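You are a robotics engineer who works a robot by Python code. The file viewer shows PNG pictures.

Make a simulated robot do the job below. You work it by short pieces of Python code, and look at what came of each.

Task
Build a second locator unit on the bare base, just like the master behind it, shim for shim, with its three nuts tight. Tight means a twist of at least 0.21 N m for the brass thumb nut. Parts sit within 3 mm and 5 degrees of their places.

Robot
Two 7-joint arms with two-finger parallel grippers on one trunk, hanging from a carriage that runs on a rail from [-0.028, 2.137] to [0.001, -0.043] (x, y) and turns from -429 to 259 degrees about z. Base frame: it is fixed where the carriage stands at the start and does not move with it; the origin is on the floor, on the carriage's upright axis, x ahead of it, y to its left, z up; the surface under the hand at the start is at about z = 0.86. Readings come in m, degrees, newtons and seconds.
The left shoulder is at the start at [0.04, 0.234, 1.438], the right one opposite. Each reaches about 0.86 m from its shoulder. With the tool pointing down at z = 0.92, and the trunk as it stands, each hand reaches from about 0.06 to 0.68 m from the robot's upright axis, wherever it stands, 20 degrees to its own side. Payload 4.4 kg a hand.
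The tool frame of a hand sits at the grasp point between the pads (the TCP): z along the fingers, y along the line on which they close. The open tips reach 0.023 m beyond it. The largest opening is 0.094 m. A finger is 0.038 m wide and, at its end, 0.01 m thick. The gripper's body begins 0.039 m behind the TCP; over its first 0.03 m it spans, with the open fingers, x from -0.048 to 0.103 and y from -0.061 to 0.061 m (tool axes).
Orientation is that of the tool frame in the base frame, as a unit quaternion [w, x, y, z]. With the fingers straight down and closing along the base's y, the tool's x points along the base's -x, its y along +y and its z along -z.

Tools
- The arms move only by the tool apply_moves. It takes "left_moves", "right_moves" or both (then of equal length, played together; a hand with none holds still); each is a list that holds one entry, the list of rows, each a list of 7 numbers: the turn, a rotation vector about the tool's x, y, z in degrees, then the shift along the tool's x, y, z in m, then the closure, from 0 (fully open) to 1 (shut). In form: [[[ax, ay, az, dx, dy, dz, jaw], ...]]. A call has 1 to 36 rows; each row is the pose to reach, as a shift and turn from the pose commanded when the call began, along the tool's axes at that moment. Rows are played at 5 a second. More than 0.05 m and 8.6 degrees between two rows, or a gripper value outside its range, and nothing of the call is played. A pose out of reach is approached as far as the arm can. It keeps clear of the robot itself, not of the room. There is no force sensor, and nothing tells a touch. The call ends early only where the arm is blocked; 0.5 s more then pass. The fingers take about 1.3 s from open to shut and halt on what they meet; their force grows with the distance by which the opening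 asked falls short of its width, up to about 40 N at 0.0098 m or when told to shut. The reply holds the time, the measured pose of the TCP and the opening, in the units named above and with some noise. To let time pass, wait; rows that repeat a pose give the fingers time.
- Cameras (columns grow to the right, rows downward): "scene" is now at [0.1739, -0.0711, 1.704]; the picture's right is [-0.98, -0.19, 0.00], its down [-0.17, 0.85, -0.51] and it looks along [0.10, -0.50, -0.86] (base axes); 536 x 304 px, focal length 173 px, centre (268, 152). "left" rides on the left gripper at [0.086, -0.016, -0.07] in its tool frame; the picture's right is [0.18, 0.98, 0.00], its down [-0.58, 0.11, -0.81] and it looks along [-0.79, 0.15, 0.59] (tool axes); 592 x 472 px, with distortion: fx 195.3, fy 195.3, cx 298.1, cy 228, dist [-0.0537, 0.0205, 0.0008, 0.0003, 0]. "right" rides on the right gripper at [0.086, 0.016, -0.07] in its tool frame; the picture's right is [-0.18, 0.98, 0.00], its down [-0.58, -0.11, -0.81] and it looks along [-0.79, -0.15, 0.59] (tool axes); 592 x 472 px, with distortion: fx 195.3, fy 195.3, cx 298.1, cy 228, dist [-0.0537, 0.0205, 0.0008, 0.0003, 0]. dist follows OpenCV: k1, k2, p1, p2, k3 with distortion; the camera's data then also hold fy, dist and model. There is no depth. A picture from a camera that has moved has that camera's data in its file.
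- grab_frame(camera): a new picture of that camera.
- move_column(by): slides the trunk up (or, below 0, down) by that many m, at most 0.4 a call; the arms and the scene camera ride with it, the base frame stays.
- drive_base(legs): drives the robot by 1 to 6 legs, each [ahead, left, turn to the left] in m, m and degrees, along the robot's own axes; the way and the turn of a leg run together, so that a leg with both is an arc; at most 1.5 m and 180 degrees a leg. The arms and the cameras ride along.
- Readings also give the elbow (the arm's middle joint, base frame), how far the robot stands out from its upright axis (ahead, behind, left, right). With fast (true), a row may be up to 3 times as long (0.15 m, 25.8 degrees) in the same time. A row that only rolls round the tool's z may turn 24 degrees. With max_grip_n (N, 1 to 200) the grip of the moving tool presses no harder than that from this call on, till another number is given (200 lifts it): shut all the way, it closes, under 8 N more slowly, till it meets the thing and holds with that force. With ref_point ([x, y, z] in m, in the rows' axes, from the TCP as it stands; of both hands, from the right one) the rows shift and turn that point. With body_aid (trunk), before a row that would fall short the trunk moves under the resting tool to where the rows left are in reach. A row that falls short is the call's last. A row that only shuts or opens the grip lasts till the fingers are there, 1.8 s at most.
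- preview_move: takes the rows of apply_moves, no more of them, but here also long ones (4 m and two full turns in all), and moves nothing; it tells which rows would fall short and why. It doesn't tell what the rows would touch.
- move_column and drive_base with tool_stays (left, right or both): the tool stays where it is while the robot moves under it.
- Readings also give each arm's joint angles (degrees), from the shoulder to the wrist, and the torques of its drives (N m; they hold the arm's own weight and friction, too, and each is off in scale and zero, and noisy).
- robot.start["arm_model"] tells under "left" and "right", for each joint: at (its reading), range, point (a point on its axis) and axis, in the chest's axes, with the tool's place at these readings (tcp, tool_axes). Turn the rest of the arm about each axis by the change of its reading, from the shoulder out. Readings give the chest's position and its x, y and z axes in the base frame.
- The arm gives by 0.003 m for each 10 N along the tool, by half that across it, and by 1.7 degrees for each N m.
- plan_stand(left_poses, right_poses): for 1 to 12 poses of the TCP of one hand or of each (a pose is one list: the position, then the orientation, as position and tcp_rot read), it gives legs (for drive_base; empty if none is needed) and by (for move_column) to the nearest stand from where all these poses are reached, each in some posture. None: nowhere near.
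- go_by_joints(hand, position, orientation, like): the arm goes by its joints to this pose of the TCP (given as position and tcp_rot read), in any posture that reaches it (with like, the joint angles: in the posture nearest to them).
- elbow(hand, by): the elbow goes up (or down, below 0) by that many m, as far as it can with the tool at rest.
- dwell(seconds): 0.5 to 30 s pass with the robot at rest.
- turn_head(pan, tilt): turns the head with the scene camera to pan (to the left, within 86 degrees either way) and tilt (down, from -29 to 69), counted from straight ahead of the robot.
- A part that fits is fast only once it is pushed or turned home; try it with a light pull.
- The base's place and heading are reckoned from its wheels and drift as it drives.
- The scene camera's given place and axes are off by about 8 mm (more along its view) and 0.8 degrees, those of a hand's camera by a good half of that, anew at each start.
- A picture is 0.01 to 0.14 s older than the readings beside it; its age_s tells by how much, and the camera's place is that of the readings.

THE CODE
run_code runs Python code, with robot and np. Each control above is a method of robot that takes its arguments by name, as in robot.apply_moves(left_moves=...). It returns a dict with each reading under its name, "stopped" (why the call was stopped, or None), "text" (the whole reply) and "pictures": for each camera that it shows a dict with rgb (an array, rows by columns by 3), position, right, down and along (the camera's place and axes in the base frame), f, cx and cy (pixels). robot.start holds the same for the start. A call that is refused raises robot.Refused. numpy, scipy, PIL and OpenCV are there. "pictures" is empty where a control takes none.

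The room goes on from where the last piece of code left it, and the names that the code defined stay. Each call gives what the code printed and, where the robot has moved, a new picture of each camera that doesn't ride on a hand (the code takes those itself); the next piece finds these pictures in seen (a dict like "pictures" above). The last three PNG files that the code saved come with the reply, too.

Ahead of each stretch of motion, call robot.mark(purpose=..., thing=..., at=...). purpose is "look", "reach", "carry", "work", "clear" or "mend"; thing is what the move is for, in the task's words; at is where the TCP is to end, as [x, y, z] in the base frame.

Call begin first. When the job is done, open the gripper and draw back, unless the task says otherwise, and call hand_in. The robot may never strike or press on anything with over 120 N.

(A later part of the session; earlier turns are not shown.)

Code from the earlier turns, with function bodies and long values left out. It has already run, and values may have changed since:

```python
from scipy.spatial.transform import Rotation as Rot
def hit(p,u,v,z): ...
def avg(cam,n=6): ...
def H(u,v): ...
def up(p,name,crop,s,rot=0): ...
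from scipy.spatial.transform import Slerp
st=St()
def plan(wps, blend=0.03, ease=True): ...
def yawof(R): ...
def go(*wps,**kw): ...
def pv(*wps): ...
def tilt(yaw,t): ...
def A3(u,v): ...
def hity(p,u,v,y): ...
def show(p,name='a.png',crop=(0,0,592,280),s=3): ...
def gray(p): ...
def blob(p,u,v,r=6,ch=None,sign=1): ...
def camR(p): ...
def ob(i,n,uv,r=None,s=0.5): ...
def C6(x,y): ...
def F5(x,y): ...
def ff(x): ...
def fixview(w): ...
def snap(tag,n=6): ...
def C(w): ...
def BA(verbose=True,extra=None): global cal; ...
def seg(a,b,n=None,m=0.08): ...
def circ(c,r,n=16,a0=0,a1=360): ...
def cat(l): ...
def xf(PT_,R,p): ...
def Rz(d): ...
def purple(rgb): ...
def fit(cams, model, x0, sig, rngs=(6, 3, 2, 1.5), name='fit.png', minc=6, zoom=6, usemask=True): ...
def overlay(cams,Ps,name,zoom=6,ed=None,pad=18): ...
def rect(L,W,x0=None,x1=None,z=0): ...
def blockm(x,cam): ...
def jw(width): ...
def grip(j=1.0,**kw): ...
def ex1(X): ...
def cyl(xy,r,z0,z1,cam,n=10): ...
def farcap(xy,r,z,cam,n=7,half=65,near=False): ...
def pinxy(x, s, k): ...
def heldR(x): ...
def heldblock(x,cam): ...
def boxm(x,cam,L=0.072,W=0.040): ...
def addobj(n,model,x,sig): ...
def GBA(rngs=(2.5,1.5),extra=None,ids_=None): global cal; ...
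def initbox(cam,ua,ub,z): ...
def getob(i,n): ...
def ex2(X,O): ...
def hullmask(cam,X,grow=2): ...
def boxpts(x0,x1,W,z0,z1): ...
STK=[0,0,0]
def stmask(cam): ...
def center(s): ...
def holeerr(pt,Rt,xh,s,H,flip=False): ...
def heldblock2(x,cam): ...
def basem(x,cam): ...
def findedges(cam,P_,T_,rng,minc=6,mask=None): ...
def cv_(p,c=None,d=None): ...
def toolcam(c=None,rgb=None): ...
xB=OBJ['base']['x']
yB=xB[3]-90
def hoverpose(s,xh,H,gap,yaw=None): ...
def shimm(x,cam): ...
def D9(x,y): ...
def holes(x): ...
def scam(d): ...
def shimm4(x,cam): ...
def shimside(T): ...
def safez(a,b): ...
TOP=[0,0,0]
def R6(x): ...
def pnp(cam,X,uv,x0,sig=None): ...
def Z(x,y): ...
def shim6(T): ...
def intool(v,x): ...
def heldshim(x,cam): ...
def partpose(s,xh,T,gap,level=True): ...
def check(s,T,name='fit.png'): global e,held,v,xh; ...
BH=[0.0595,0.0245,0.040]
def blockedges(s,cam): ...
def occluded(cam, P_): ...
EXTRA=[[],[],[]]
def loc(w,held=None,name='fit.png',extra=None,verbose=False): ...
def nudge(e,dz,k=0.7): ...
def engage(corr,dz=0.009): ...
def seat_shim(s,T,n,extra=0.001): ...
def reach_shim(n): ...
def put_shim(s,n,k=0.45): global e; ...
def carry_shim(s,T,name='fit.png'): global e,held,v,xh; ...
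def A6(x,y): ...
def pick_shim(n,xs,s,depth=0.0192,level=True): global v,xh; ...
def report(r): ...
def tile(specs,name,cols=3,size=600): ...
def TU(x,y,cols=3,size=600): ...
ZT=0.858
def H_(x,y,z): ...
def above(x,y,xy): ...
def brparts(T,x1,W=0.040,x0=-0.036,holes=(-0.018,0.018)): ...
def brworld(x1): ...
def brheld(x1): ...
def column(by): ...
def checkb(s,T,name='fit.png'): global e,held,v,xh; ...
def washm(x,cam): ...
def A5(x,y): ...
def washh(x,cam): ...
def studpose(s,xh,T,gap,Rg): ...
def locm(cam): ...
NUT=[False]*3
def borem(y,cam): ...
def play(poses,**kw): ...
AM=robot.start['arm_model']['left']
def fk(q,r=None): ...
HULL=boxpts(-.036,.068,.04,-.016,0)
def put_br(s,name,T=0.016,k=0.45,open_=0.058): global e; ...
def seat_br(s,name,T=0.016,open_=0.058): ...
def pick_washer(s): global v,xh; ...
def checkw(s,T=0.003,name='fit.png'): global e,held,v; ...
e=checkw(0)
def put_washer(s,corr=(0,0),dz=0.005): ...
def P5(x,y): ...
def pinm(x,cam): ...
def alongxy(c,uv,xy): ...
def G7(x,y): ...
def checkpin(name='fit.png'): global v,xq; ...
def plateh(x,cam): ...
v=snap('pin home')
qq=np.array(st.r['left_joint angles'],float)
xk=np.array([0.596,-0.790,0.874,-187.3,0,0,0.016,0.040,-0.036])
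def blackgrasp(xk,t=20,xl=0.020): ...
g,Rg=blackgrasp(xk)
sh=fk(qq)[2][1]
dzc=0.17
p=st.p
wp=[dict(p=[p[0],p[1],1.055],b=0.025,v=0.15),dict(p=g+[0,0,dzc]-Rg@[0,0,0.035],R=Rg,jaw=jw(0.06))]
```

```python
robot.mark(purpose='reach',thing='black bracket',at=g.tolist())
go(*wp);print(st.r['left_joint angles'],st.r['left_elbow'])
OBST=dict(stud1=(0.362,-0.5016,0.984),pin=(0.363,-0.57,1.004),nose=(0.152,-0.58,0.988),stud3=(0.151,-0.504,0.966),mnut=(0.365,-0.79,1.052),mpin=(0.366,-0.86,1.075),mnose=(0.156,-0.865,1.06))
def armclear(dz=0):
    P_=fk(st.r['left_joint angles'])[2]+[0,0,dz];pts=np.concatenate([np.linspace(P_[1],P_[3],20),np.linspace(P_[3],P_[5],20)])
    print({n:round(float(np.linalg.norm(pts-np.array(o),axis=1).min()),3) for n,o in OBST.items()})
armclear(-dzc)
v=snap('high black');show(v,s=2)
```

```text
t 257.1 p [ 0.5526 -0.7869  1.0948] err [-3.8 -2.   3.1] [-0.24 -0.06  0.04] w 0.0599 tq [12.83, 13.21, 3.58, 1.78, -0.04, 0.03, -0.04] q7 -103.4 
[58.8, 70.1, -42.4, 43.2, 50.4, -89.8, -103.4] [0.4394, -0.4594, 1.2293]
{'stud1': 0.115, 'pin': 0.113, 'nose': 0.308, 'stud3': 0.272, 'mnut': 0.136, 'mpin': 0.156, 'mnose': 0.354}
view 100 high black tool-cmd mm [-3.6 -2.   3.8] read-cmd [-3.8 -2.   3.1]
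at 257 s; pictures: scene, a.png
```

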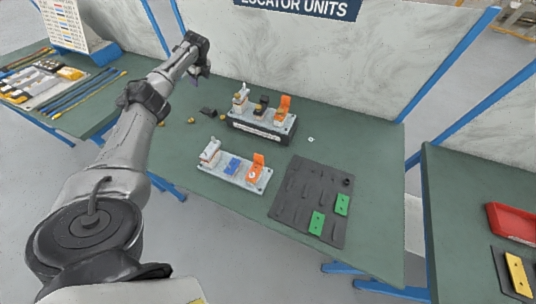

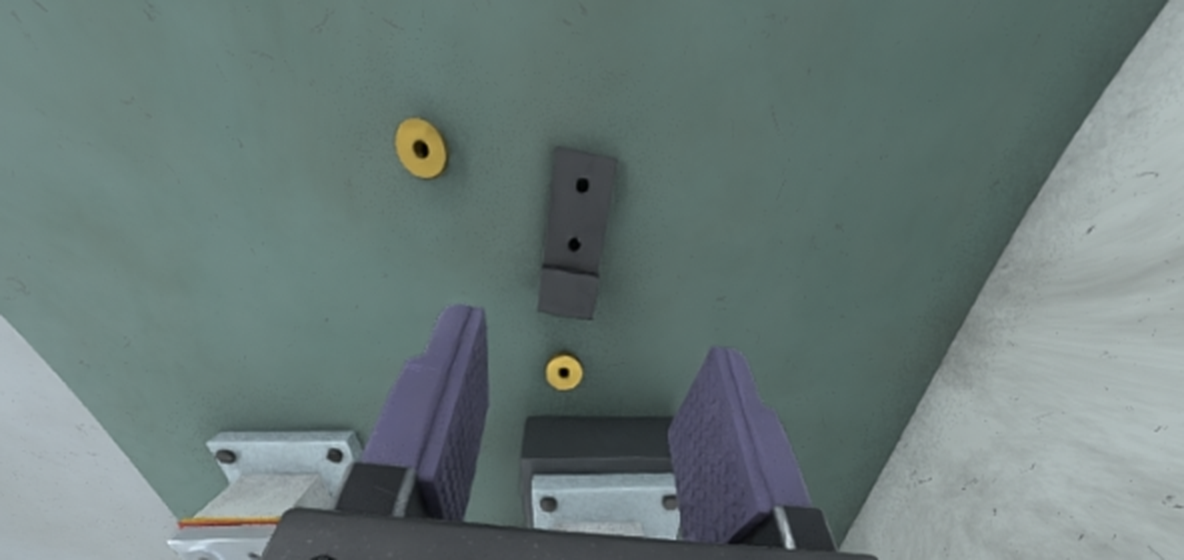

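```python
def brtop(x1):
    def parts(x):
        W,x0=x[7],x[8]
        return cat([seg((x0,-W/2,0),(x1,-W/2,0),18),seg((x0,W/2,0),(x1,W/2,0),18),seg((x0,-W/2,0),(x0,W/2,0),10),seg((0.036,-W/2,0.024),(0.058,-W/2,0.024),6),seg((0.036,W/2,0.024),(0.058,W/2,0.024),6)]+[circ((h,0,0),0.0045,18) for h in (-0.018,0.018)])
    return parts
bp=brtop(0.028)
kworld=lambda x,cam: xf(bp(x),R6(x),np.array(x[:3]))
x=fit([C(v)],kworld,xk,[.004,.004,.001,3,.1,.1,.0001,.00003,.00003],rngs=(5,3,2,1.5),name=None,minc=3)
NP={n:hit(C(v),*blob(v,*H(*uv),r_),0.876) for n,uv,r_ in (('n3',(421,149),7),('n2',(564,373),5))};print(NP)
print('pedestal',hit(C(v),*H(526,417),ZT),hit(C(v),*H(668,417),ZT),alongxy(C(v),H(522,459),hit(C(v),*H(526,417),ZT)[:2]))
column(-dzc)
v=snap('hover black');x=fit([C(v)],kworld,x,[.004,.004,.002,3,.1,.1,.0001,.00003,.00003],rngs=(8,5,3,2,1.5),minc=3);print(intool(v,x));show(v,s=2)
```

```text
fit [   0.5962   -0.7882    0.8787 -186.828     0.0083    0.0163    0.016     0.04     -0.036 ] n 81 med px 0.34 sd [0.0001 0.0001 0.0016 0.2601 0.1004 0.1013 0.0001 0.     0.    ]
{'n3': array([ 0.6278, -0.6904,  0.876 ]), 'n2': array([ 0.4827, -0.7799,  0.876 ])}
pedestal [ 0.4314 -0.745   0.858 ] [ 0.4335 -0.8794  0.858 ] [ 0.4309 -0.7474  0.9266]
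t 259.8 p [ 0.5538 -0.7855  0.9254] err [-2.6 -0.6  3.7] [-0.26 -0.06  0.15] w 0.0599 tq [12.51, 12.69, 3.43, 1.25, -0.05, 0.03, -0.04] q7 -102.9 
chest 1.287 -> 1.1192 elbow [0.4408, -0.4607, 1.0666] right [-0.6064, -0.1947, 0.9394]
view 101 hover black tool-cmd mm [-2.8 -1.2  3.7] read-cmd [-2.6 -0.6  3.7]
fit [   0.5964   -0.7888    0.8732 -187.2649    0.0272    0.041     0.016     0.04     -0.036 ] n 83 med px 0.34 sd [0.0001 0.0001 0.0003 0.1249 0.1017 0.1017 0.0001 0.     0.0001]
[  0.0223  -0.0029   0.0637  -0.1092 -20.0553  -0.1546]
at 260 s; pictures: scene, fit.png, a.png
```

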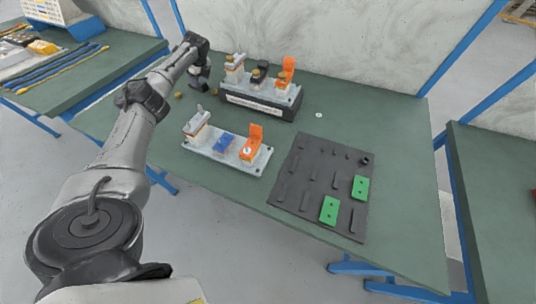

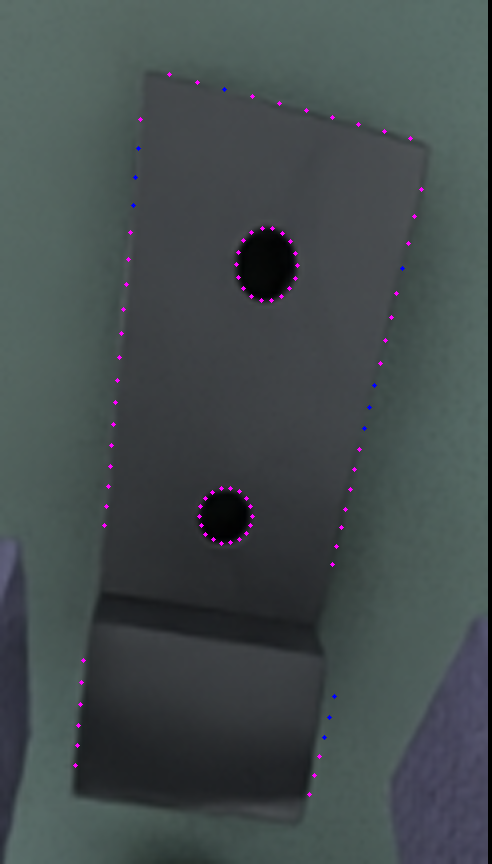

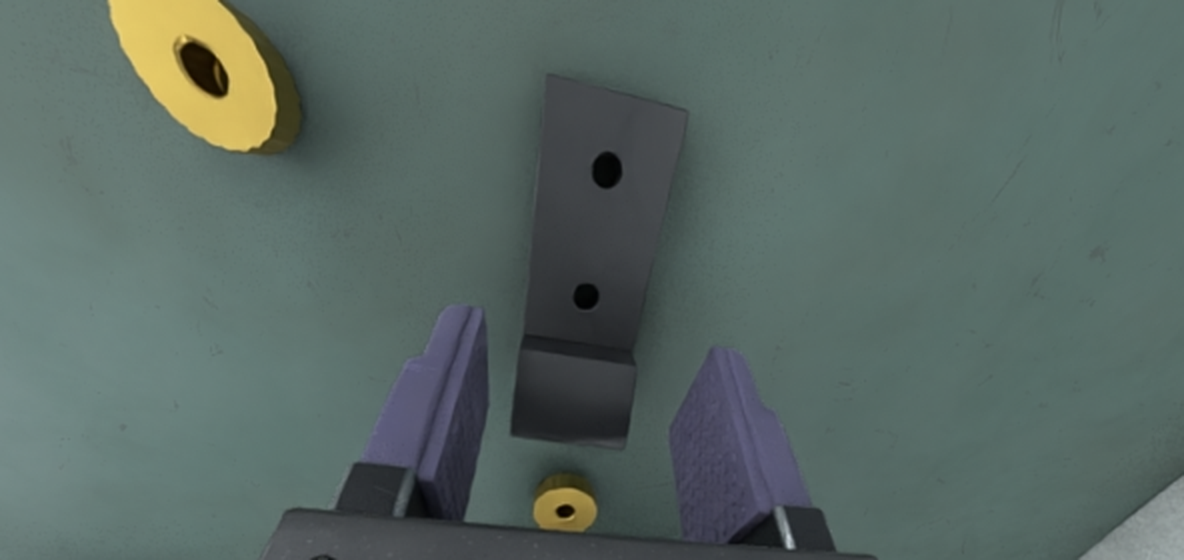

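```python
def bp(x):
    W,x0=x[7],x[8]
    return cat([seg((x0,-W/2,0),(0.028,-W/2,0),16),seg((x0,W/2,0),(0.028,W/2,0),16),seg((x0,-W/2,0),(x0,W/2,0),12)]+[circ((h,0,0),0.0045,20) for h in (-0.018,0.018)])
xk=fit([C(v)],kworld,x,[.004,.004,.002,3,.1,.1,.0001,.00003,.00003],rngs=(3,2,1.5),minc=3,name=None)
g,Rg=blackgrasp(xk);g=g+[0.001,0,0]
wp=[dict(p=g-Rg@[0,0,0.015],R=Rg,v=0.05,b=0.004),dict(p=g,v=0.035)]
r=pv(*wp);assert 'every row' in r['text']
go(*wp);armclear();print(st.r['left_joint angles'])
v=snap('at black');x=fit([C(v)],kworld,xk,[.004,.004,.002,3,.1,.1,.0001,.00003,.00003],rngs=(8,5,3,2,1.5),minc=3);it=intool(v,x);print(it)
low=R6(x).T@(v['wp']+v['wR']@[-0.018,0,0.0233]-x[:3]);print('low tip corner in part frame',low)
```

```text
fit [   0.5964   -0.7888    0.8736 -187.0762    0.0271    0.0445    0.016     0.04     -0.036 ] n 75 med px 0.26 sd [0.0001 0.0001 0.0003 0.1662 0.0995 0.0999 0.0001 0.     0.    ]
7 rows: every row is in reach
t 261.5 p [ 0.5687 -0.7863  0.8915] err [-0.9 -1.   2.6] [-0.26 -0.06 -0.07] w 0.0599 tq [12.95, 13.82, 3.03, 1.9, -0.15, -0.04, -0.05] q7 -105.3 
{'stud1': 0.103, 'pin': 0.104, 'nose': 0.3, 'stud3': 0.266, 'mnut': 0.146, 'mpin': 0.17, 'mnose': 0.367}
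[57.3, 68.5, -43.8, 37.6, 51.7, -84.3, -105.3]
view 102 at black tool-cmd mm [-0.9 -1.1  3. ] read-cmd [-0.9 -1.   2.6]
fit [   0.5974   -0.7891    0.8731 -187.8663    0.016     0.0256    0.016     0.04     -0.0361] n 82 med px 0.25 sd [0.0001 0.0001 0.0002 0.138  0.0998 0.102  0.0001 0.     0.0001]
[  0.0206  -0.001    0.0275  -0.7731 -20.0311  -0.2124]
low tip corner in part frame [ 0.0377  0.0015 -0.0092]
at 261 s; pictures: scene, fit.png
```

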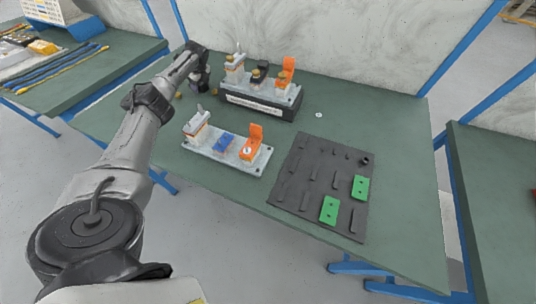

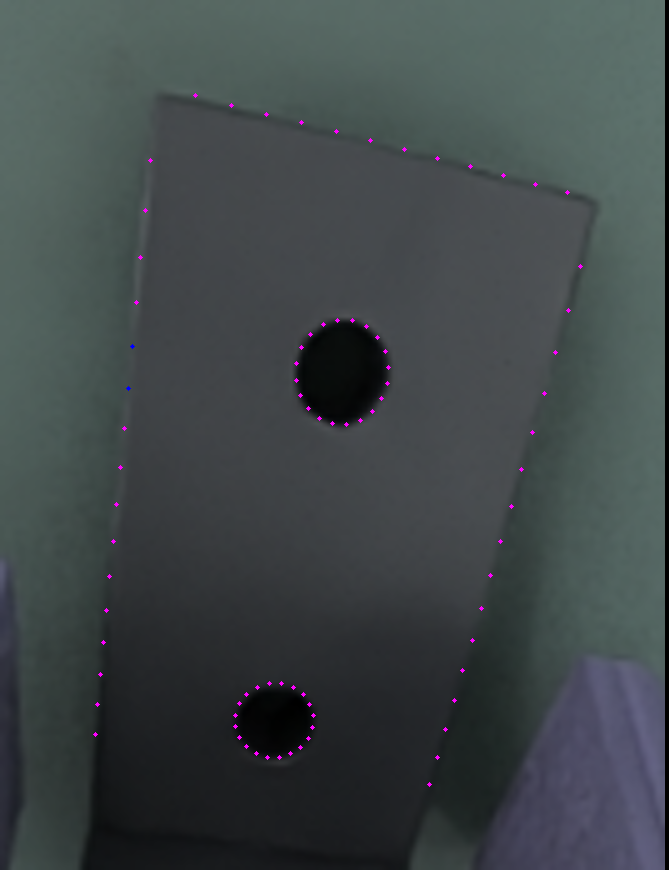

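```python
import inspect
print(xk, OBST, STK, xB, yB, BH, NUT)
v=snap('pre grip black')
up(v,'a.png',(0,0,592,472),2)
```

```text
[   0.5964   -0.7888    0.8736 -187.0762    0.0271    0.0445    0.016     0.04     -0.036 ] {'stud1': (0.362, -0.5016, 0.984), 'pin': (0.363, -0.57, 1.004), 'nose': (0.152, -0.58, 0.988), 'stud3': (0.151, -0.504, 0.966), 'mnut': (0.365, -0.79, 1.052), 'mpin': (0.366, -0.86, 1.075), 'mnose': (0.156, -0.865, 1.06)} [0.083, 0.033999999999999996, 0.0639] [ 0.2569 -0.5297  0.8772  0.7207  0.3202  0.1216  0.1052  0.0001  0.0267  0.036   0.0037  0.0039  0.0039  0.1068  0.0807  0.0751  0.049   0.0883  0.0644] -89.27929755007206 [0.061, 0.0255, 0.041] [False, False, False]
view 103 pre grip black tool-cmd mm [-0.9 -1.1  3. ] read-cmd [-0.9 -1.   2.6]
at 261 s; pictures: a.png
```

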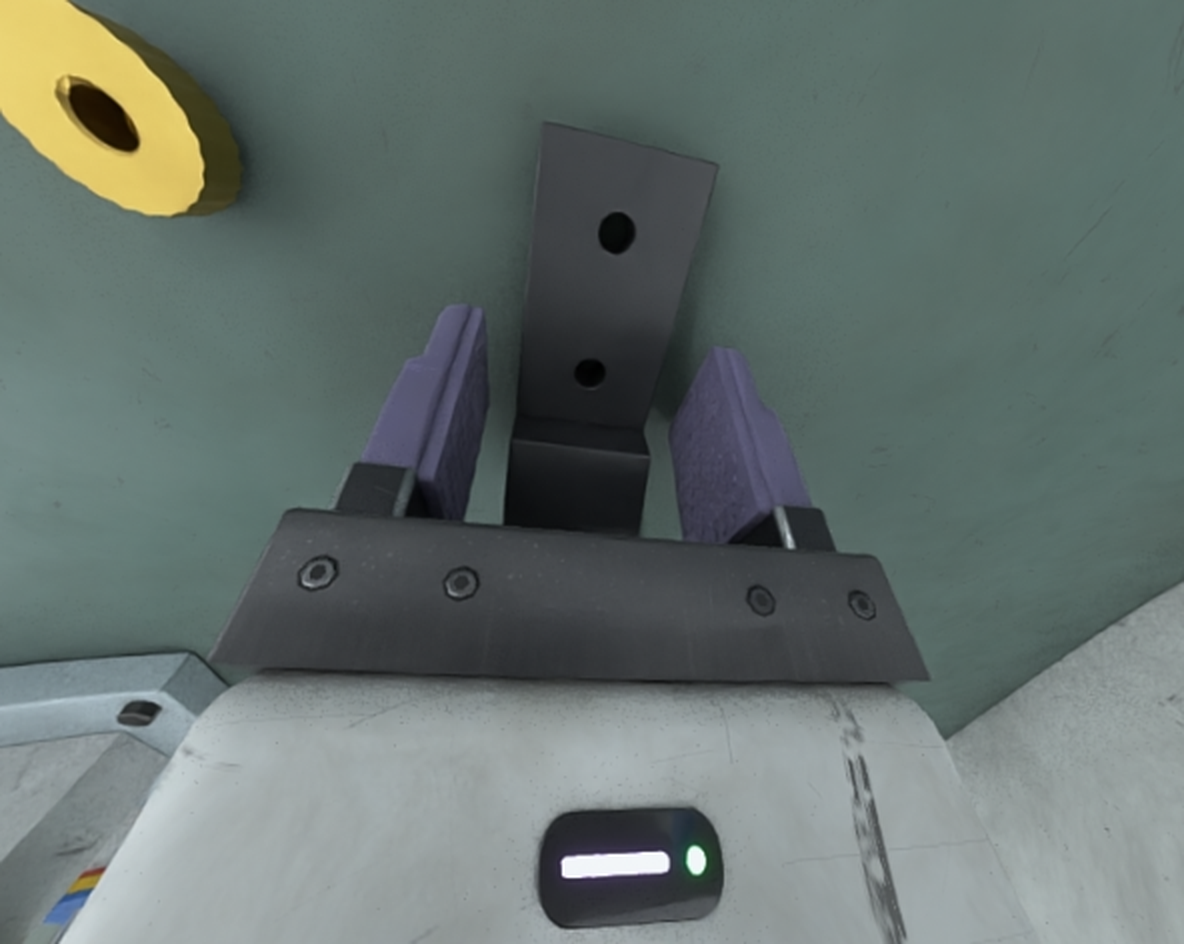

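```python
robot.mark(purpose='reach',thing='black bracket',at=(st.p+[0,0,-0.0025]).tolist())
go(dict(p=st.p+[0,0,-0.0025],v=0.02))
robot.mark(purpose='carry',thing='black bracket',at=[0.2567,-0.54,0.945])
grip(1.0)
v=snap('grip black')
HM=lambda x,cam: xf(bp(x),heldR(x),np.array(x[:3]));HMIN=3
it2=intool(v,xk);print(it2)
xh=fit([toolcam(rgb=v['rgb'])],HM,[it2[0],0,it2[2],0,it2[4],0,0.016,0.040,-0.036],[.002,.001,.002,1.5,1.5,1.5,.0002,.00003,.0002],rngs=(6,3,2,1.5),name='b.png',minc=HMIN)
print(HULL)
```

```text
t 262.1 p [ 0.5664 -0.7862  0.8876] err [-3.2 -0.9  1.2] [-0.26 -0.06 -0.07] w 0.0599 tq [13.16, 13.92, 3.02, 1.2, -0.18, 0.01, -0.09] q7 -104.9 
t 263.1 p [ 0.5665 -0.786   0.8877] err [-3.1 -0.7  1.3] [-0.14 -0.07 -0.05] w 0.0398 tq [12.78, 14.26, 3.13, 1.91, -0.02, -0.01, -0.02] q7 -105.0 
view 104 grip black tool-cmd mm [-2.8 -0.9  2.3] read-cmd [-3.1 -0.7  1.3]
[  0.0227  -0.0012   0.0243   0.0708 -20.0417  -0.0952]
fit [  0.023    0.0001   0.0245  -0.2863 -20.2792  -1.8523   0.016    0.04    -0.0362] n 70 med px 0.19 sd [0.0001 0.0001 0.0003 0.3496 0.7083 1.0791 0.0002 0.     0.0001]
[[-0.036 -0.02  -0.016]
 [-0.036 -0.02   0.   ]
 [-0.036  0.02  -0.016]
 [-0.036  0.02   0.   ]
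 [ 0.068 -0.02  -0.016]
 [ 0.068 -0.02   0.   ]
 [ 0.068  0.02  -0.016]
 [ 0.068  0.02   0.   ]]
at 263 s; pictures: scene, b.png
```

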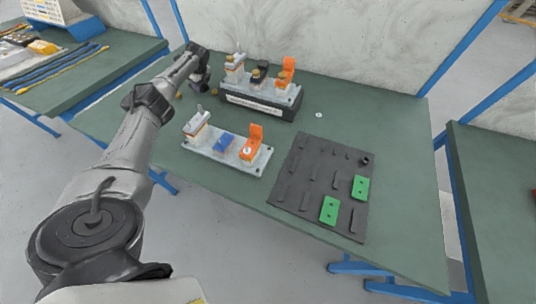

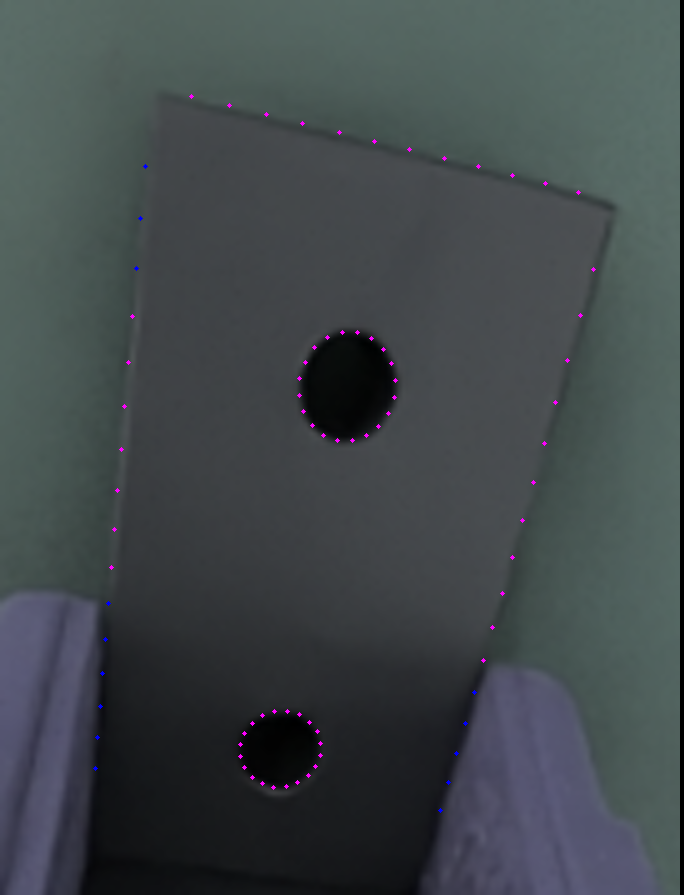

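```python
xh=fit([toolcam(rgb=v['rgb'])],HM,[0.023,0,0.0243,0,-20.1,0,0.016,0.040,-0.036],[.002,.0005,.001,.5,1.0,.3,.0002,.00003,.0002],rngs=(3,2,1.5),name=None,minc=HMIN)
HULL=np.r_[boxpts(-0.036,0.060,0.040,-0.016,0),boxpts(0.030,0.060,0.040,0,0.024)];print(HULL.shape)
# obstacle boxes (lo,hi)
OB={'bench':([-0.6,-1.2,0.5],[1.2,-0.3,0.8585]),
 's0':([0.338,-0.592,0.86],[0.386,-0.483,0.964]),'stud0':([0.357,-0.507,0.9],[0.367,-0.497,0.985]),'pin0':([0.354,-0.579,0.9],[0.372,-0.561,1.005]),
 's2':([0.129,-0.592,0.86],[0.174,-0.485,0.945]),'stud2':([0.146,-0.509,0.9],[0.156,-0.499,0.966]),'nose2':([0.13,-0.594,0.9],[0.174,-0.566,0.989]),
 'ped':([0.085,-0.885,0.86],[0.435,-0.743,0.928]),'mbase':([0.10,-0.875,0.86],[0.422,-0.755,0.951]),'m0':([0.338,-0.885,0.86],[0.39,-0.77,1.055]),'mpin':([0.355,-0.87,0.86],[0.377,-0.85,1.078]),
 'm1':([0.235,-0.885,0.86],[0.285,-0.77,1.025]),'m2':([0.13,-0.885,0.86],[0.18,-0.77,1.062])}
def gridbox(lo,hi,step=0.008):
    ax=[np.linspace(a,b,max(2,int(np.ceil((b-a)/step))+1)) for a,b in zip(lo,hi)]
    G=np.stack(np.meshgrid(*ax,indexing='ij'),-1).reshape(-1,3)
    on=np.zeros(len(G),bool)
    for k in range(3): on|=(np.abs(G[:,k]-lo[k])<1e-9)|(np.abs(G[:,k]-hi[k])<1e-9)
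    return G[on]
BODY=np.r_[gridbox([-0.048,-0.061,-0.069],[0.103,0.061,-0.039]),gridbox([-0.05,-0.065,-0.13],[0.115,0.065,-0.069],0.015)]
def fingers(j):
    h=(1-j)*0.0942/2
    return np.r_[gridbox([-0.019,h,-0.039],[0.019,h+0.012,0.0236]),gridbox([-0.019,-h-0.012,-0.039],[0.019,-h,0.0236])]
def clear(poses,heldpts=None,skip=(),wj=None,thr=0.03):
    res={}
    for i,(p,R,j) in enumerate(poses):
        for nm,Q in (('body',BODY),('fing',fingers(j if wj is None else jw(wj))),('held',heldpts)):
            if Q is None: continue
            W_=Q@R.T+p
            for k,(lo,hi) in OB.items():
                if k in skip: continue
                d=np.linalg.norm(np.maximum(np.maximum(np.array(lo)-W_,W_-np.array(hi)),0),axis=1).min()
                if d<res.get((nm,k),(9,))[0]: res[(nm,k)]=(round(float(d),4),i)
    print(len(poses),'rows; near:',{k:v_ for k,v_ in res.items() if v_[0]<thr})
heldp=np.r_[gridbox([-0.036,-.02,-.016],[0.06,.02,0]),gridbox([0.03,-.02,0],[0.06,.02,0.024])]@heldR(xh).T+xh[:3]
pg,Rg=partpose(1,xh,0.016,0.004);print(pg,yawof(Rg))
Rmid=Rot.from_matrix([st.R,Rg]);sl=Slerp([0,1],Rmid)
wps=[dict(p=st.p+[0,0.004,0.045],v=0.10,b=0.02),dict(p=[0.47,-0.66,1.045],R=sl(0.55).as_matrix(),b=0.05),dict(p=[0.285,-0.56,1.055],R=Rg,b=0.03),dict(p=pg+[0,0,0.03],v=0.12,b=0.015),dict(p=pg,v=0.05)]
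ps=plan(wps);clear(ps,heldp,wj=0.04);pv(*wps)
```

```text
fit [  0.0229   0.0001   0.0248   0.2006 -20.7088  -0.1709   0.016    0.04    -0.0363] n 68 med px 0.16 sd [0.0001 0.0001 0.0002 0.1705 0.6046 0.3469 0.0002 0.     0.0001]
(16, 3)
[ 0.258  -0.5512  0.9874] -89.54029504540603
22 rows; near: {('fing', 'bench'): (0.0041, 0), ('fing', 'pin0'): (0.0233, 14), ('held', 'bench'): (0.0008, 0), ('held', 'pin0'): (0.0147, 12)}
22 rows: every row is in reach
at 263 s; pictures: scene
```

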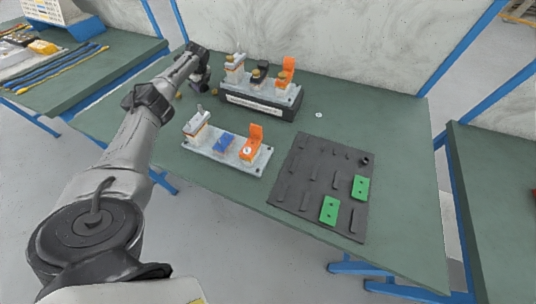

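```python
xh=fit([toolcam(rgb=v['rgb'])],HM,[0.023,0,0.0245,0,-20.1,0,0.016,0.040,-0.036],[.002,.0005,.001,.5,0.3,.3,.0002,.00003,.0002],rngs=(3,2,1.5),name=None,minc=HMIN)
pg,Rg=partpose(1,xh,0.016,0.004);sl=Slerp([0,1],Rot.from_matrix([st.R,Rg]))
wps=[dict(p=st.p+[0,0.004,0.045],v=0.10,b=0.02),dict(p=[0.47,-0.66,1.055],R=sl(0.55).as_matrix(),b=0.05),dict(p=[0.28,-0.56,1.065],R=Rg,b=0.03),dict(p=pg+[0,0,0.03],v=0.12,b=0.015),dict(p=pg,v=0.05)]
ps=plan(wps);clear(ps,heldp,wj=0.04)
robot.mark(purpose='carry',thing='black bracket',at=[float(pg[0]),float(pg[1]),0.942])
go(*wps);armclear()
e=checkb(1,0.016);print(e)
up(v,'a.png',(0,0,592,472),2)
```

```text
fit [  0.023    0.0001   0.0247   0.1827 -20.2034  -0.2148   0.016    0.04    -0.0362] n 70 med px 0.2 sd [0.0001 0.0001 0.0002 0.1738 0.2947 0.3831 0.0002 0.     0.0001]
23 rows; near: {('fing', 'bench'): (0.0038, 0), ('held', 'bench'): (0.0005, 0), ('held', 'pin0'): (0.0241, 13)}
t 265.0 p [ 0.569  -0.7836  0.8892] err [ 311.  -232.6  -98.3] [ -0.02   0.17 -97.7 ] w 0.0398 tq [13.66, 16.1, 1.23, 5.67, 0.06, 0.11, -0.1] q7 -115.7 stopped in row 1 (left hand): the arm was blocked; the commanded pose is now the measured one
  !! ['stopped in row 1 (left hand): the arm was blocked; the commanded pose is now the measured one']
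Traceback (most recent call last):
  File "code108", line 6, in <module>
    go(*wps);armclear()
    ~~^^^^^^
  File "code9", line 63, in go
    def go(*wps,**kw): return play(plan(list(wps)),**kw)
                              ~~~~^^^^^^^^^^^^^^^^^^^^^^
  File "code83", line 11, in play
    sync(r);raise RuntimeError('stopped: '+str(r['stopped'])+str(ex))
            ^^^^^^^^^^^^^^^^^^^^^^^^^^^^^^^^^^^^^^^^^^^^^^^^^^^^^^^^^
RuntimeError: stopped: stopped in row 1 (left hand): the arm was blocked; the commanded pose is now the measured one['stopped in row 1 (left hand): the arm was blocked; the commanded pose is now the measured one']
at 265 s; pictures: scene
```

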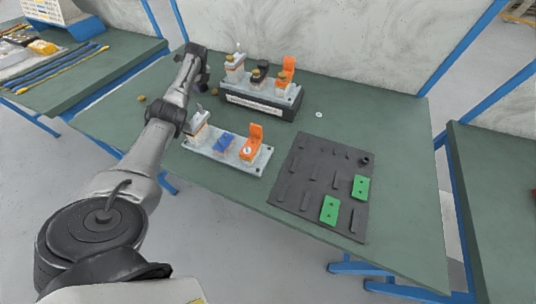

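```python
print(st.r['text'])
armclear()
print(fk(st.r['left_joint angles'])[2])
up(seen['scene'],'a.png',(100,20,340,220),5)
v=snap('blocked');up(v,'b.png',(0,0,592,472),2)
print(robot.start['arm_model']['left'])
```

```text
time: 265.0
left_position: [0.569, -0.7836, 0.8892]
left_tcp_rot: [0.012, 0.983, -0.062, 0.174]
left_gripper_width: 0.0398
left_joint angles: [47.3, 58.2, 0.7, 38.2, 17.0, -91.7, -115.7]
left_joint torques: [13.66, 16.1, 1.23, 5.67, 0.06, 0.11, -0.1]
left_elbow: [0.4026, -0.4713, 1.0096]
right_position: [-0.6062, -0.1932, 0.9399]
right_tcp_rot: [0.0, 0.85, 0.527, -0.001]
right_gripper_width: 0.0939
right_joint angles: [-27.4, 108.3, 12.0, 112.9, 99.3, -68.8, 27.4]
right_joint torques: [9.92, 12.62, 6.85, -1.63, -0.09, 0.03, -0.06]
right_elbow: [-0.5818, 0.1106, 1.2151]
left joints allow a turn about the tool's z of: [60.0, -310.0]
trunk travel left (down, up): [-0.256, 0.514]
robot x, y, heading: [0.0045, -0.0383, -116.5]
stands out: [0.489, 0.094, 0.915, 0.666]
chest position: [0.0007, -0.0397, 1.1186]
chest axes: [[-0.4469, -0.8946, -0.0002], [0.8946, -0.4469, 0.0002], [-0.0003, 0.0, 1.0]]
head pan, tilt: [51.9, 55.9]
stopped in row 1 (left hand): the arm was blocked; the commanded pose is now the measured one
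{'stud1': 0.056, 'pin': 0.073, 'nose': 0.27, 'stud3': 0.236, 'mnut': 0.144, 'mpin': 0.172, 'mnose': 0.366}
[[ 0.1272 -0.1476  1.1186]
 [ 0.1925 -0.1802  1.1186]
 [ 0.2585 -0.2618  1.0785]
 [ 0.4033 -0.471   1.0081]
 [ 0.451  -0.5685  1.0014]
 [ 0.5129 -0.7773  1.0408]
 [ 0.5315 -0.7798  0.9891]]
view 105 blocked tool-cmd mm [-0.7 -0.9 -0.6] read-cmd [0. 0. 0.]
{'at': [78.7, 8.57, -88.91, 97.78, 78.85, -90.91, 89.1], 'range': [[-66.0, 170.0], [-23.0, 147.0], [-147.0, 147.0], [2.0, 144.0], [-164.0, 164.0], [-115.0, 115.0], [-172.0, 172.0]], 'point': [[0.04, 0.1614, 0.0], [0.04, 0.2344, 0.0], [0.1489, 0.2511, -0.0218], [0.4078, 0.2592, -0.0729], [0.4403, 0.1556, -0.0773], [0.4441, -0.0657, -0.0738], [0.4441, -0.0657, -0.1288]], 'axis': [[0.0, -1.0, 0.0], [0.196, 0.0, 0.9806], [-0.9696, -0.149, 0.1938], [-0.1932, -0.0188, -0.981], [-0.0173, 0.9997, -0.0157], [-0.9999, -0.0173, 0.0001], [0.0001, -0.0002, 1.0]], 'slides': [False, False, False, False, False, False, False], 'tcp': [0.4441, -0.0657, -0.2358], 'tool_axes': [[-1.0, -0.0015, 0.0001], [-0.0015, 1.0, 0.0002], [-0.0001, 0.0002, -1.0]]}
at 265 s; pictures: a.png, b.png
```

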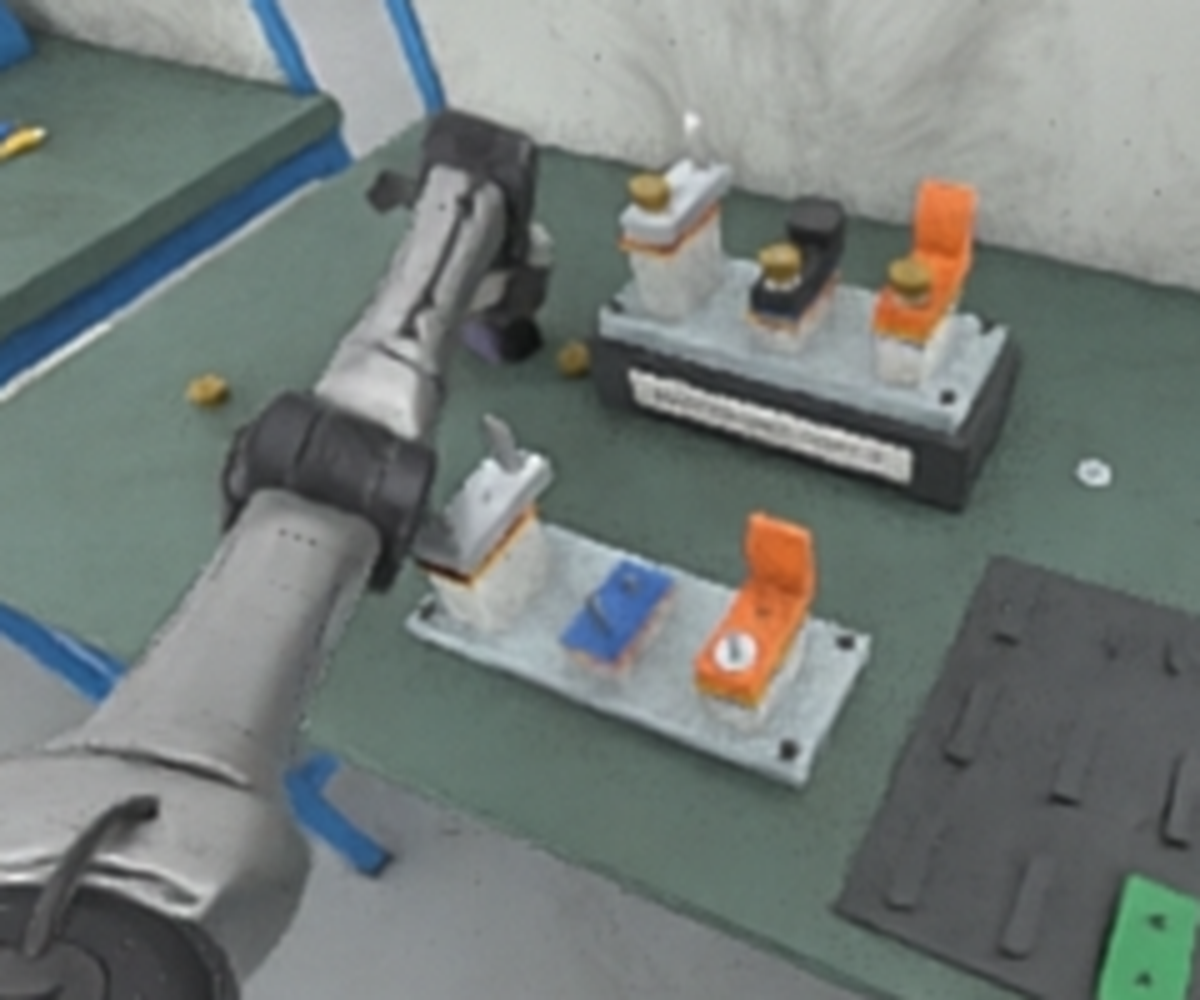

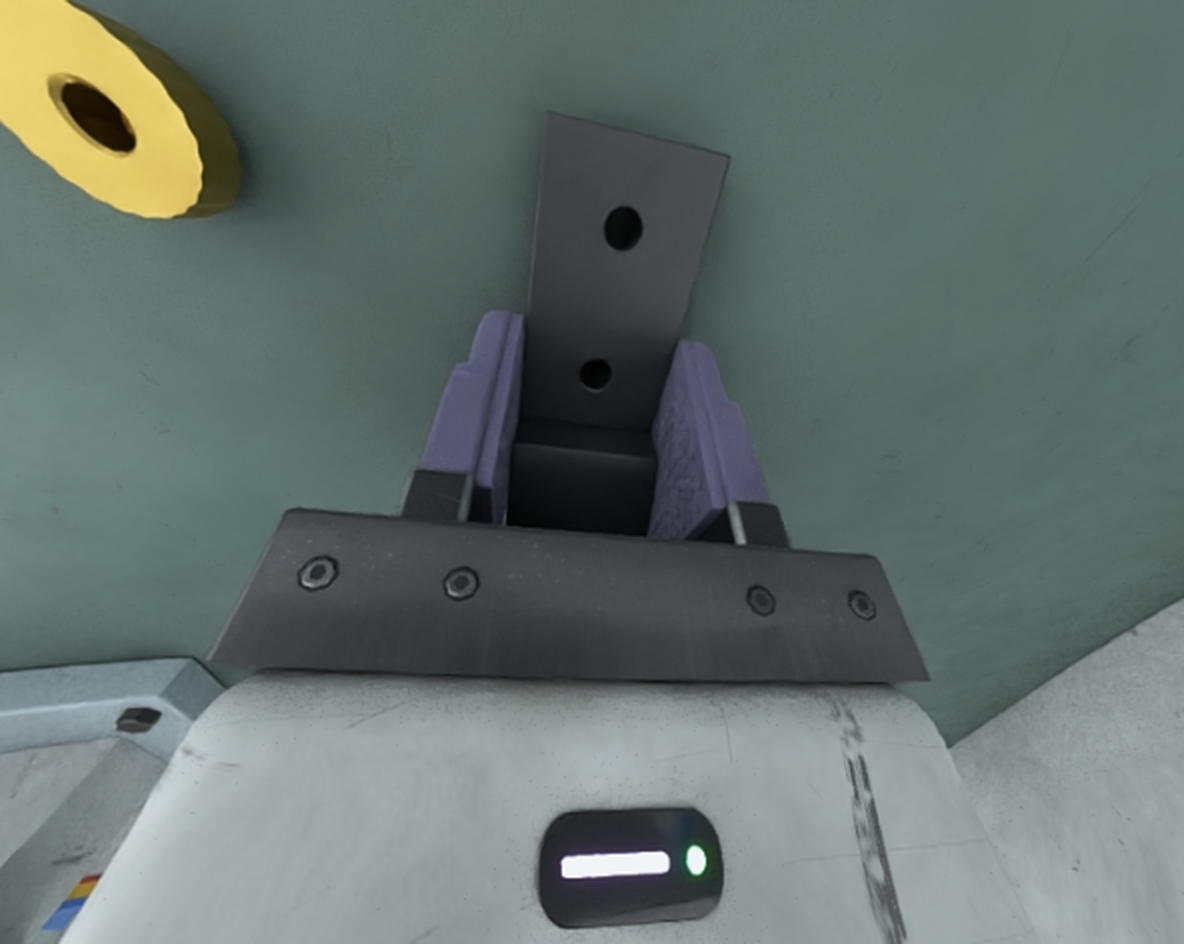

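```python
AX=np.array([np.array(a)/np.linalg.norm(a) for a in AM['axis']]);PTS=np.array(AM['point']);AT=np.array(AM['at']);RNG=np.array(AM['range'])
def rod(a,t):
    K=np.array([[0,-a[2],a[1]],[a[2],0,-a[0]],[-a[1],a[0],0]]);return np.eye(3)+np.sin(t)*K+(1-np.cos(t))*K@K
def fkj(q,cz):
    Rm=np.eye(3);t=np.zeros(3);pts=[];axs=[]
    for i in range(7):
        pts.append(Rm@PTS[i]+t);axs.append(Rm@AX[i]);Ri=rod(AX[i],np.radians(q[i]-AT[i]));t=t+Rm@(PTS[i]-Ri@PTS[i]);Rm=Rm@Ri
    Cx=np.array(st.r['chest axes']).T;c=np.r_[st.r['chest position'][:2],cz]
    p=Cx@(Rm@np.array(AM['tcp'])+t)+c;R=Cx@Rm@np.array(AM['tool_axes']).T;pts=np.array(pts)@Cx.T+c;axs=np.array(axs)@Cx.T
    J=np.r_[np.cross(axs,p-pts).T,axs.T];return p,R,pts,J
def ik(q,p,R,cz,n=30):
    q=np.array(q,float)
    for it_ in range(n):
        p0,R0,pts,J=fkj(q,cz);e_=np.r_[p-p0,Rot.from_matrix(R@R0.T).as_rotvec()]
        if np.abs(e_).max()<2e-4: return q,True
        d=J.T@np.linalg.solve(J@J.T+1e-4*np.eye(6),e_);d*=min(1,0.3/np.abs(d).max());q=q+np.degrees(d)
    return q,False
def armdist(pts):
    S=np.r_[np.linspace(pts[2],pts[3],12),np.linspace(pts[3],pts[5],14)];best=(9,'')
    for k,(lo,hi) in OB.items():
        d=np.linalg.norm(np.maximum(np.maximum(np.array(lo)-S,S-np.array(hi)),0),axis=1).min()
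        if d<best[0]: best=(round(float(d),3),k)
    return best
def family(q,p,R,cz):
    q,ok=ik(q,p,R,cz,80)
    if not ok: return []
    out=[q]
    for sg in (1,-1):
        qq=q.copy();prev=None
        for k in range(45):
            J=fkj(qq,cz)[3];n=np.linalg.svd(J)[2][-1]
            if prev is None: n=n*sg*np.sign(n[2])
            elif n@prev<0: n=-n
            prev=n;qq,ok=ik(qq+n*8,p,R,cz)
            if not ok: break
            out.append(qq.copy())
    return [a for a in out if np.all(a[:6]>RNG[:6,0]) and np.all(a[:6]<RNG[:6,1])]
def worst(p,R,cz,q=None):
    F=family(st.r['left_joint angles'] if q is None else q,np.array(p,float),R,cz)
    if not F: return 'unreachable'
    D=[armdist(fkj(a,cz)[2]) for a in F];return dict(n=len(F),worst=min(D),best=max(D),q3=(int(min(a[2] for a in F)),int(max(a[2] for a in F))))
print(armdist(fkj(st.r['left_joint angles'],1.1186)[2]))
for dz in (0.12,0.17,0.22):
    cz=1.1186+dz;print('chest',cz)
    for p,R in [(st.p+[0,0,dz],st.R),([0.47,-0.66,1.055],sl(0.55).as_matrix()),([0.36,-0.6,1.06],sl(0.85).as_matrix()),([0.28,-0.56,1.065],Rg),(pg,Rg),(pg-[0,0,0.045],Rg)]:
        print('  ',np.round(p,3),worst(p,R,cz))
```

```text
(0.049, 's0')
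chest 1.2386
   [ 0.569 -0.784  1.009] {'n': 55, 'worst': (0.117, 'pin0'), 'best': (0.163, 'm0'), 'q3': (-142, 140)}
   [ 0.47  -0.66   1.055] {'n': 46, 'worst': (0.098, 'nose2'), 'best': (0.172, 'm0'), 'q3': (-146, 127)}
   [ 0.36 -0.6   1.06] {'n': 31, 'worst': (0.142, 'nose2'), 'best': (0.195, 'm0'), 'q3': (3, 132)}
   [ 0.28  -0.56   1.065] {'n': 45, 'worst': (0.176, 'nose2'), 'best': (0.228, 'pin0'), 'q3': (-135, 141)}
   [ 0.258 -0.551  0.987] {'n': 46, 'worst': (0.12, 'nose2'), 'best': (0.168, 'pin0'), 'q3': (-144, 145)}
   [ 0.258 -0.551  0.942] {'n': 45, 'worst': (0.088, 'pin0'), 'best': (0.134, 'pin0'), 'q3': (-143, 146)}
chest 1.2886
   [ 0.569 -0.784  1.059] {'n': 55, 'worst': (0.167, 'pin0'), 'best': (0.199, 'm0'), 'q3': (-142, 140)}
   [ 0.47  -0.66   1.055] {'n': 47, 'worst': (0.124, 'nose2'), 'best': (0.172, 'm0'), 'q3': (-145, 131)}
   [ 0.36 -0.6   1.06] {'n': 48, 'worst': (0.147, 'nose2'), 'best': (0.195, 'm0'), 'q3': (-146, 137)}
   [ 0.28  -0.56   1.065] {'n': 47, 'worst': (0.183, 'nose2'), 'best': (0.228, 'pin0'), 'q3': (-141, 145)}
   [ 0.258 -0.551  0.987] {'n': 46, 'worst': (0.127, 'nose2'), 'best': (0.168, 'pin0'), 'q3': (-144, 146)}
   [ 0.258 -0.551  0.942] {'n': 44, 'worst': (0.094, 'nose2'), 'best': (0.134, 'pin0'), 'q3': (-142, 144)}
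chest 1.3386
   [ 0.569 -0.784  1.109] {'n': 55, 'worst': (0.216, 'pin0'), 'best': (0.24, 'mpin'), 'q3': (-142, 140)}
   [ 0.47  -0.66   1.055] {'n': 50, 'worst': (0.146, 'pin0'), 'best': (0.172, 'm0'), 'q3': (-141, 137)}
   [ 0.36 -0.6   1.06] {'n': 49, 'worst': (0.159, 'nose2'), 'best': (0.195, 'm0'), 'q3': (-143, 142)}
   [ 0.28  -0.56   1.065] {'n': 47, 'worst': (0.191, 'nose2'), 'best': (0.228, 'pin0'), 'q3': (-142, 146)}
   [ 0.258 -0.551  0.987] {'n': 44, 'worst': (0.137, 'pin0'), 'best': (0.168, 'pin0'), 'q3': (-144, 145)}
   [ 0.258 -0.551  0.942] {'n': 44, 'worst': (0.101, 'nose2'), 'best': (0.134, 'pin0'), 'q3': (-141, 144)}
at 265 s; pictures: none, as the robot has not moved
```

```python
robot.mark(purpose='mend',thing='black bracket',at=(st.p+[0,0,0.17]).tolist())
column(0.17)
print(st.r['text'])
v=snap('lifted');up(v,'b.png',(0,0,592,472),2)
x=fit([toolcam(rgb=v['rgb'])],HM,xh,[.001,.001,.001,1,1,1,.0002,.00003,.00003],rngs=(4,2,1.5),name=None,minc=HMIN);print(xh)
sc=avg('scene');up(sc,'a.png',(100,20,340,220),5)
```

```text
t 267.5 p [ 0.5674 -0.7835  1.0568] err [-1.6  0.1 -2.4] [-0.01  0.11  0.11] w 0.0398 tq [15.37, 20.0, 1.79, 8.23, -0.36, 0.13, -0.09] q7 -115.9 
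chest 1.1186 -> 1.2904 elbow [0.4034, -0.4693, 1.1769] right [-0.6079, -0.1937, 1.1086]
time: 267.5
left_position: [0.5674, -0.7835, 1.0568]
left_tcp_rot: [0.012, 0.983, -0.061, 0.173]
left_gripper_width: 0.0398
left_joint angles: [47.3, 57.9, 1.5, 38.1, 16.2, -91.6, -115.9]
left_joint torques: [15.37, 20.0, 1.79, 8.23, -0.36, 0.13, -0.09]
left_elbow: [0.4034, -0.4693, 1.1769]
right_position: [-0.6079, -0.1937, 1.1086]
right_tcp_rot: [0.0, 0.85, 0.527, -0.001]
right_gripper_width: 0.0939
right_joint angles: [-27.8, 108.3, 12.4, 112.8, 99.2, -68.8, 27.4]
right_joint torques: [9.69, 13.32, 7.18, -1.26, 0.03, -0.03, 0.0]
right_elbow: [-0.5814, 0.1118, 1.3829]
trunk travel left (down, up): [-0.426, 0.344]
robot x, y, heading: [0.0045, -0.0382, -116.5]
stands out: [0.489, 0.094, 0.914, 0.667]
chest position: [-0.0003, -0.039, 1.2904]
chest axes: [[-0.4467, -0.8947, -0.0004], [0.8947, -0.4467, -0.0006], [0.0004, -0.0006, 1.0]]
head pan, tilt: [51.9, 55.9]
view 106 lifted tool-cmd mm [-2.1 -0.4 -2.6] read-cmd [-1.6  0.1 -2.4]
fit [  0.023    0.0001   0.0241  -0.2092 -20.7701   0.0058   0.016    0.04    -0.0362] n 72 med px 0.25 sd [0.0001 0.0001 0.0002 0.2859 0.6046 0.6909 0.0002 0.     0.    ]
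[  0.023    0.0001   0.0247   0.1827 -20.2034  -0.2148   0.016    0.04    -0.0362]
at 268 s; pictures: scene, b.png, a.png
```

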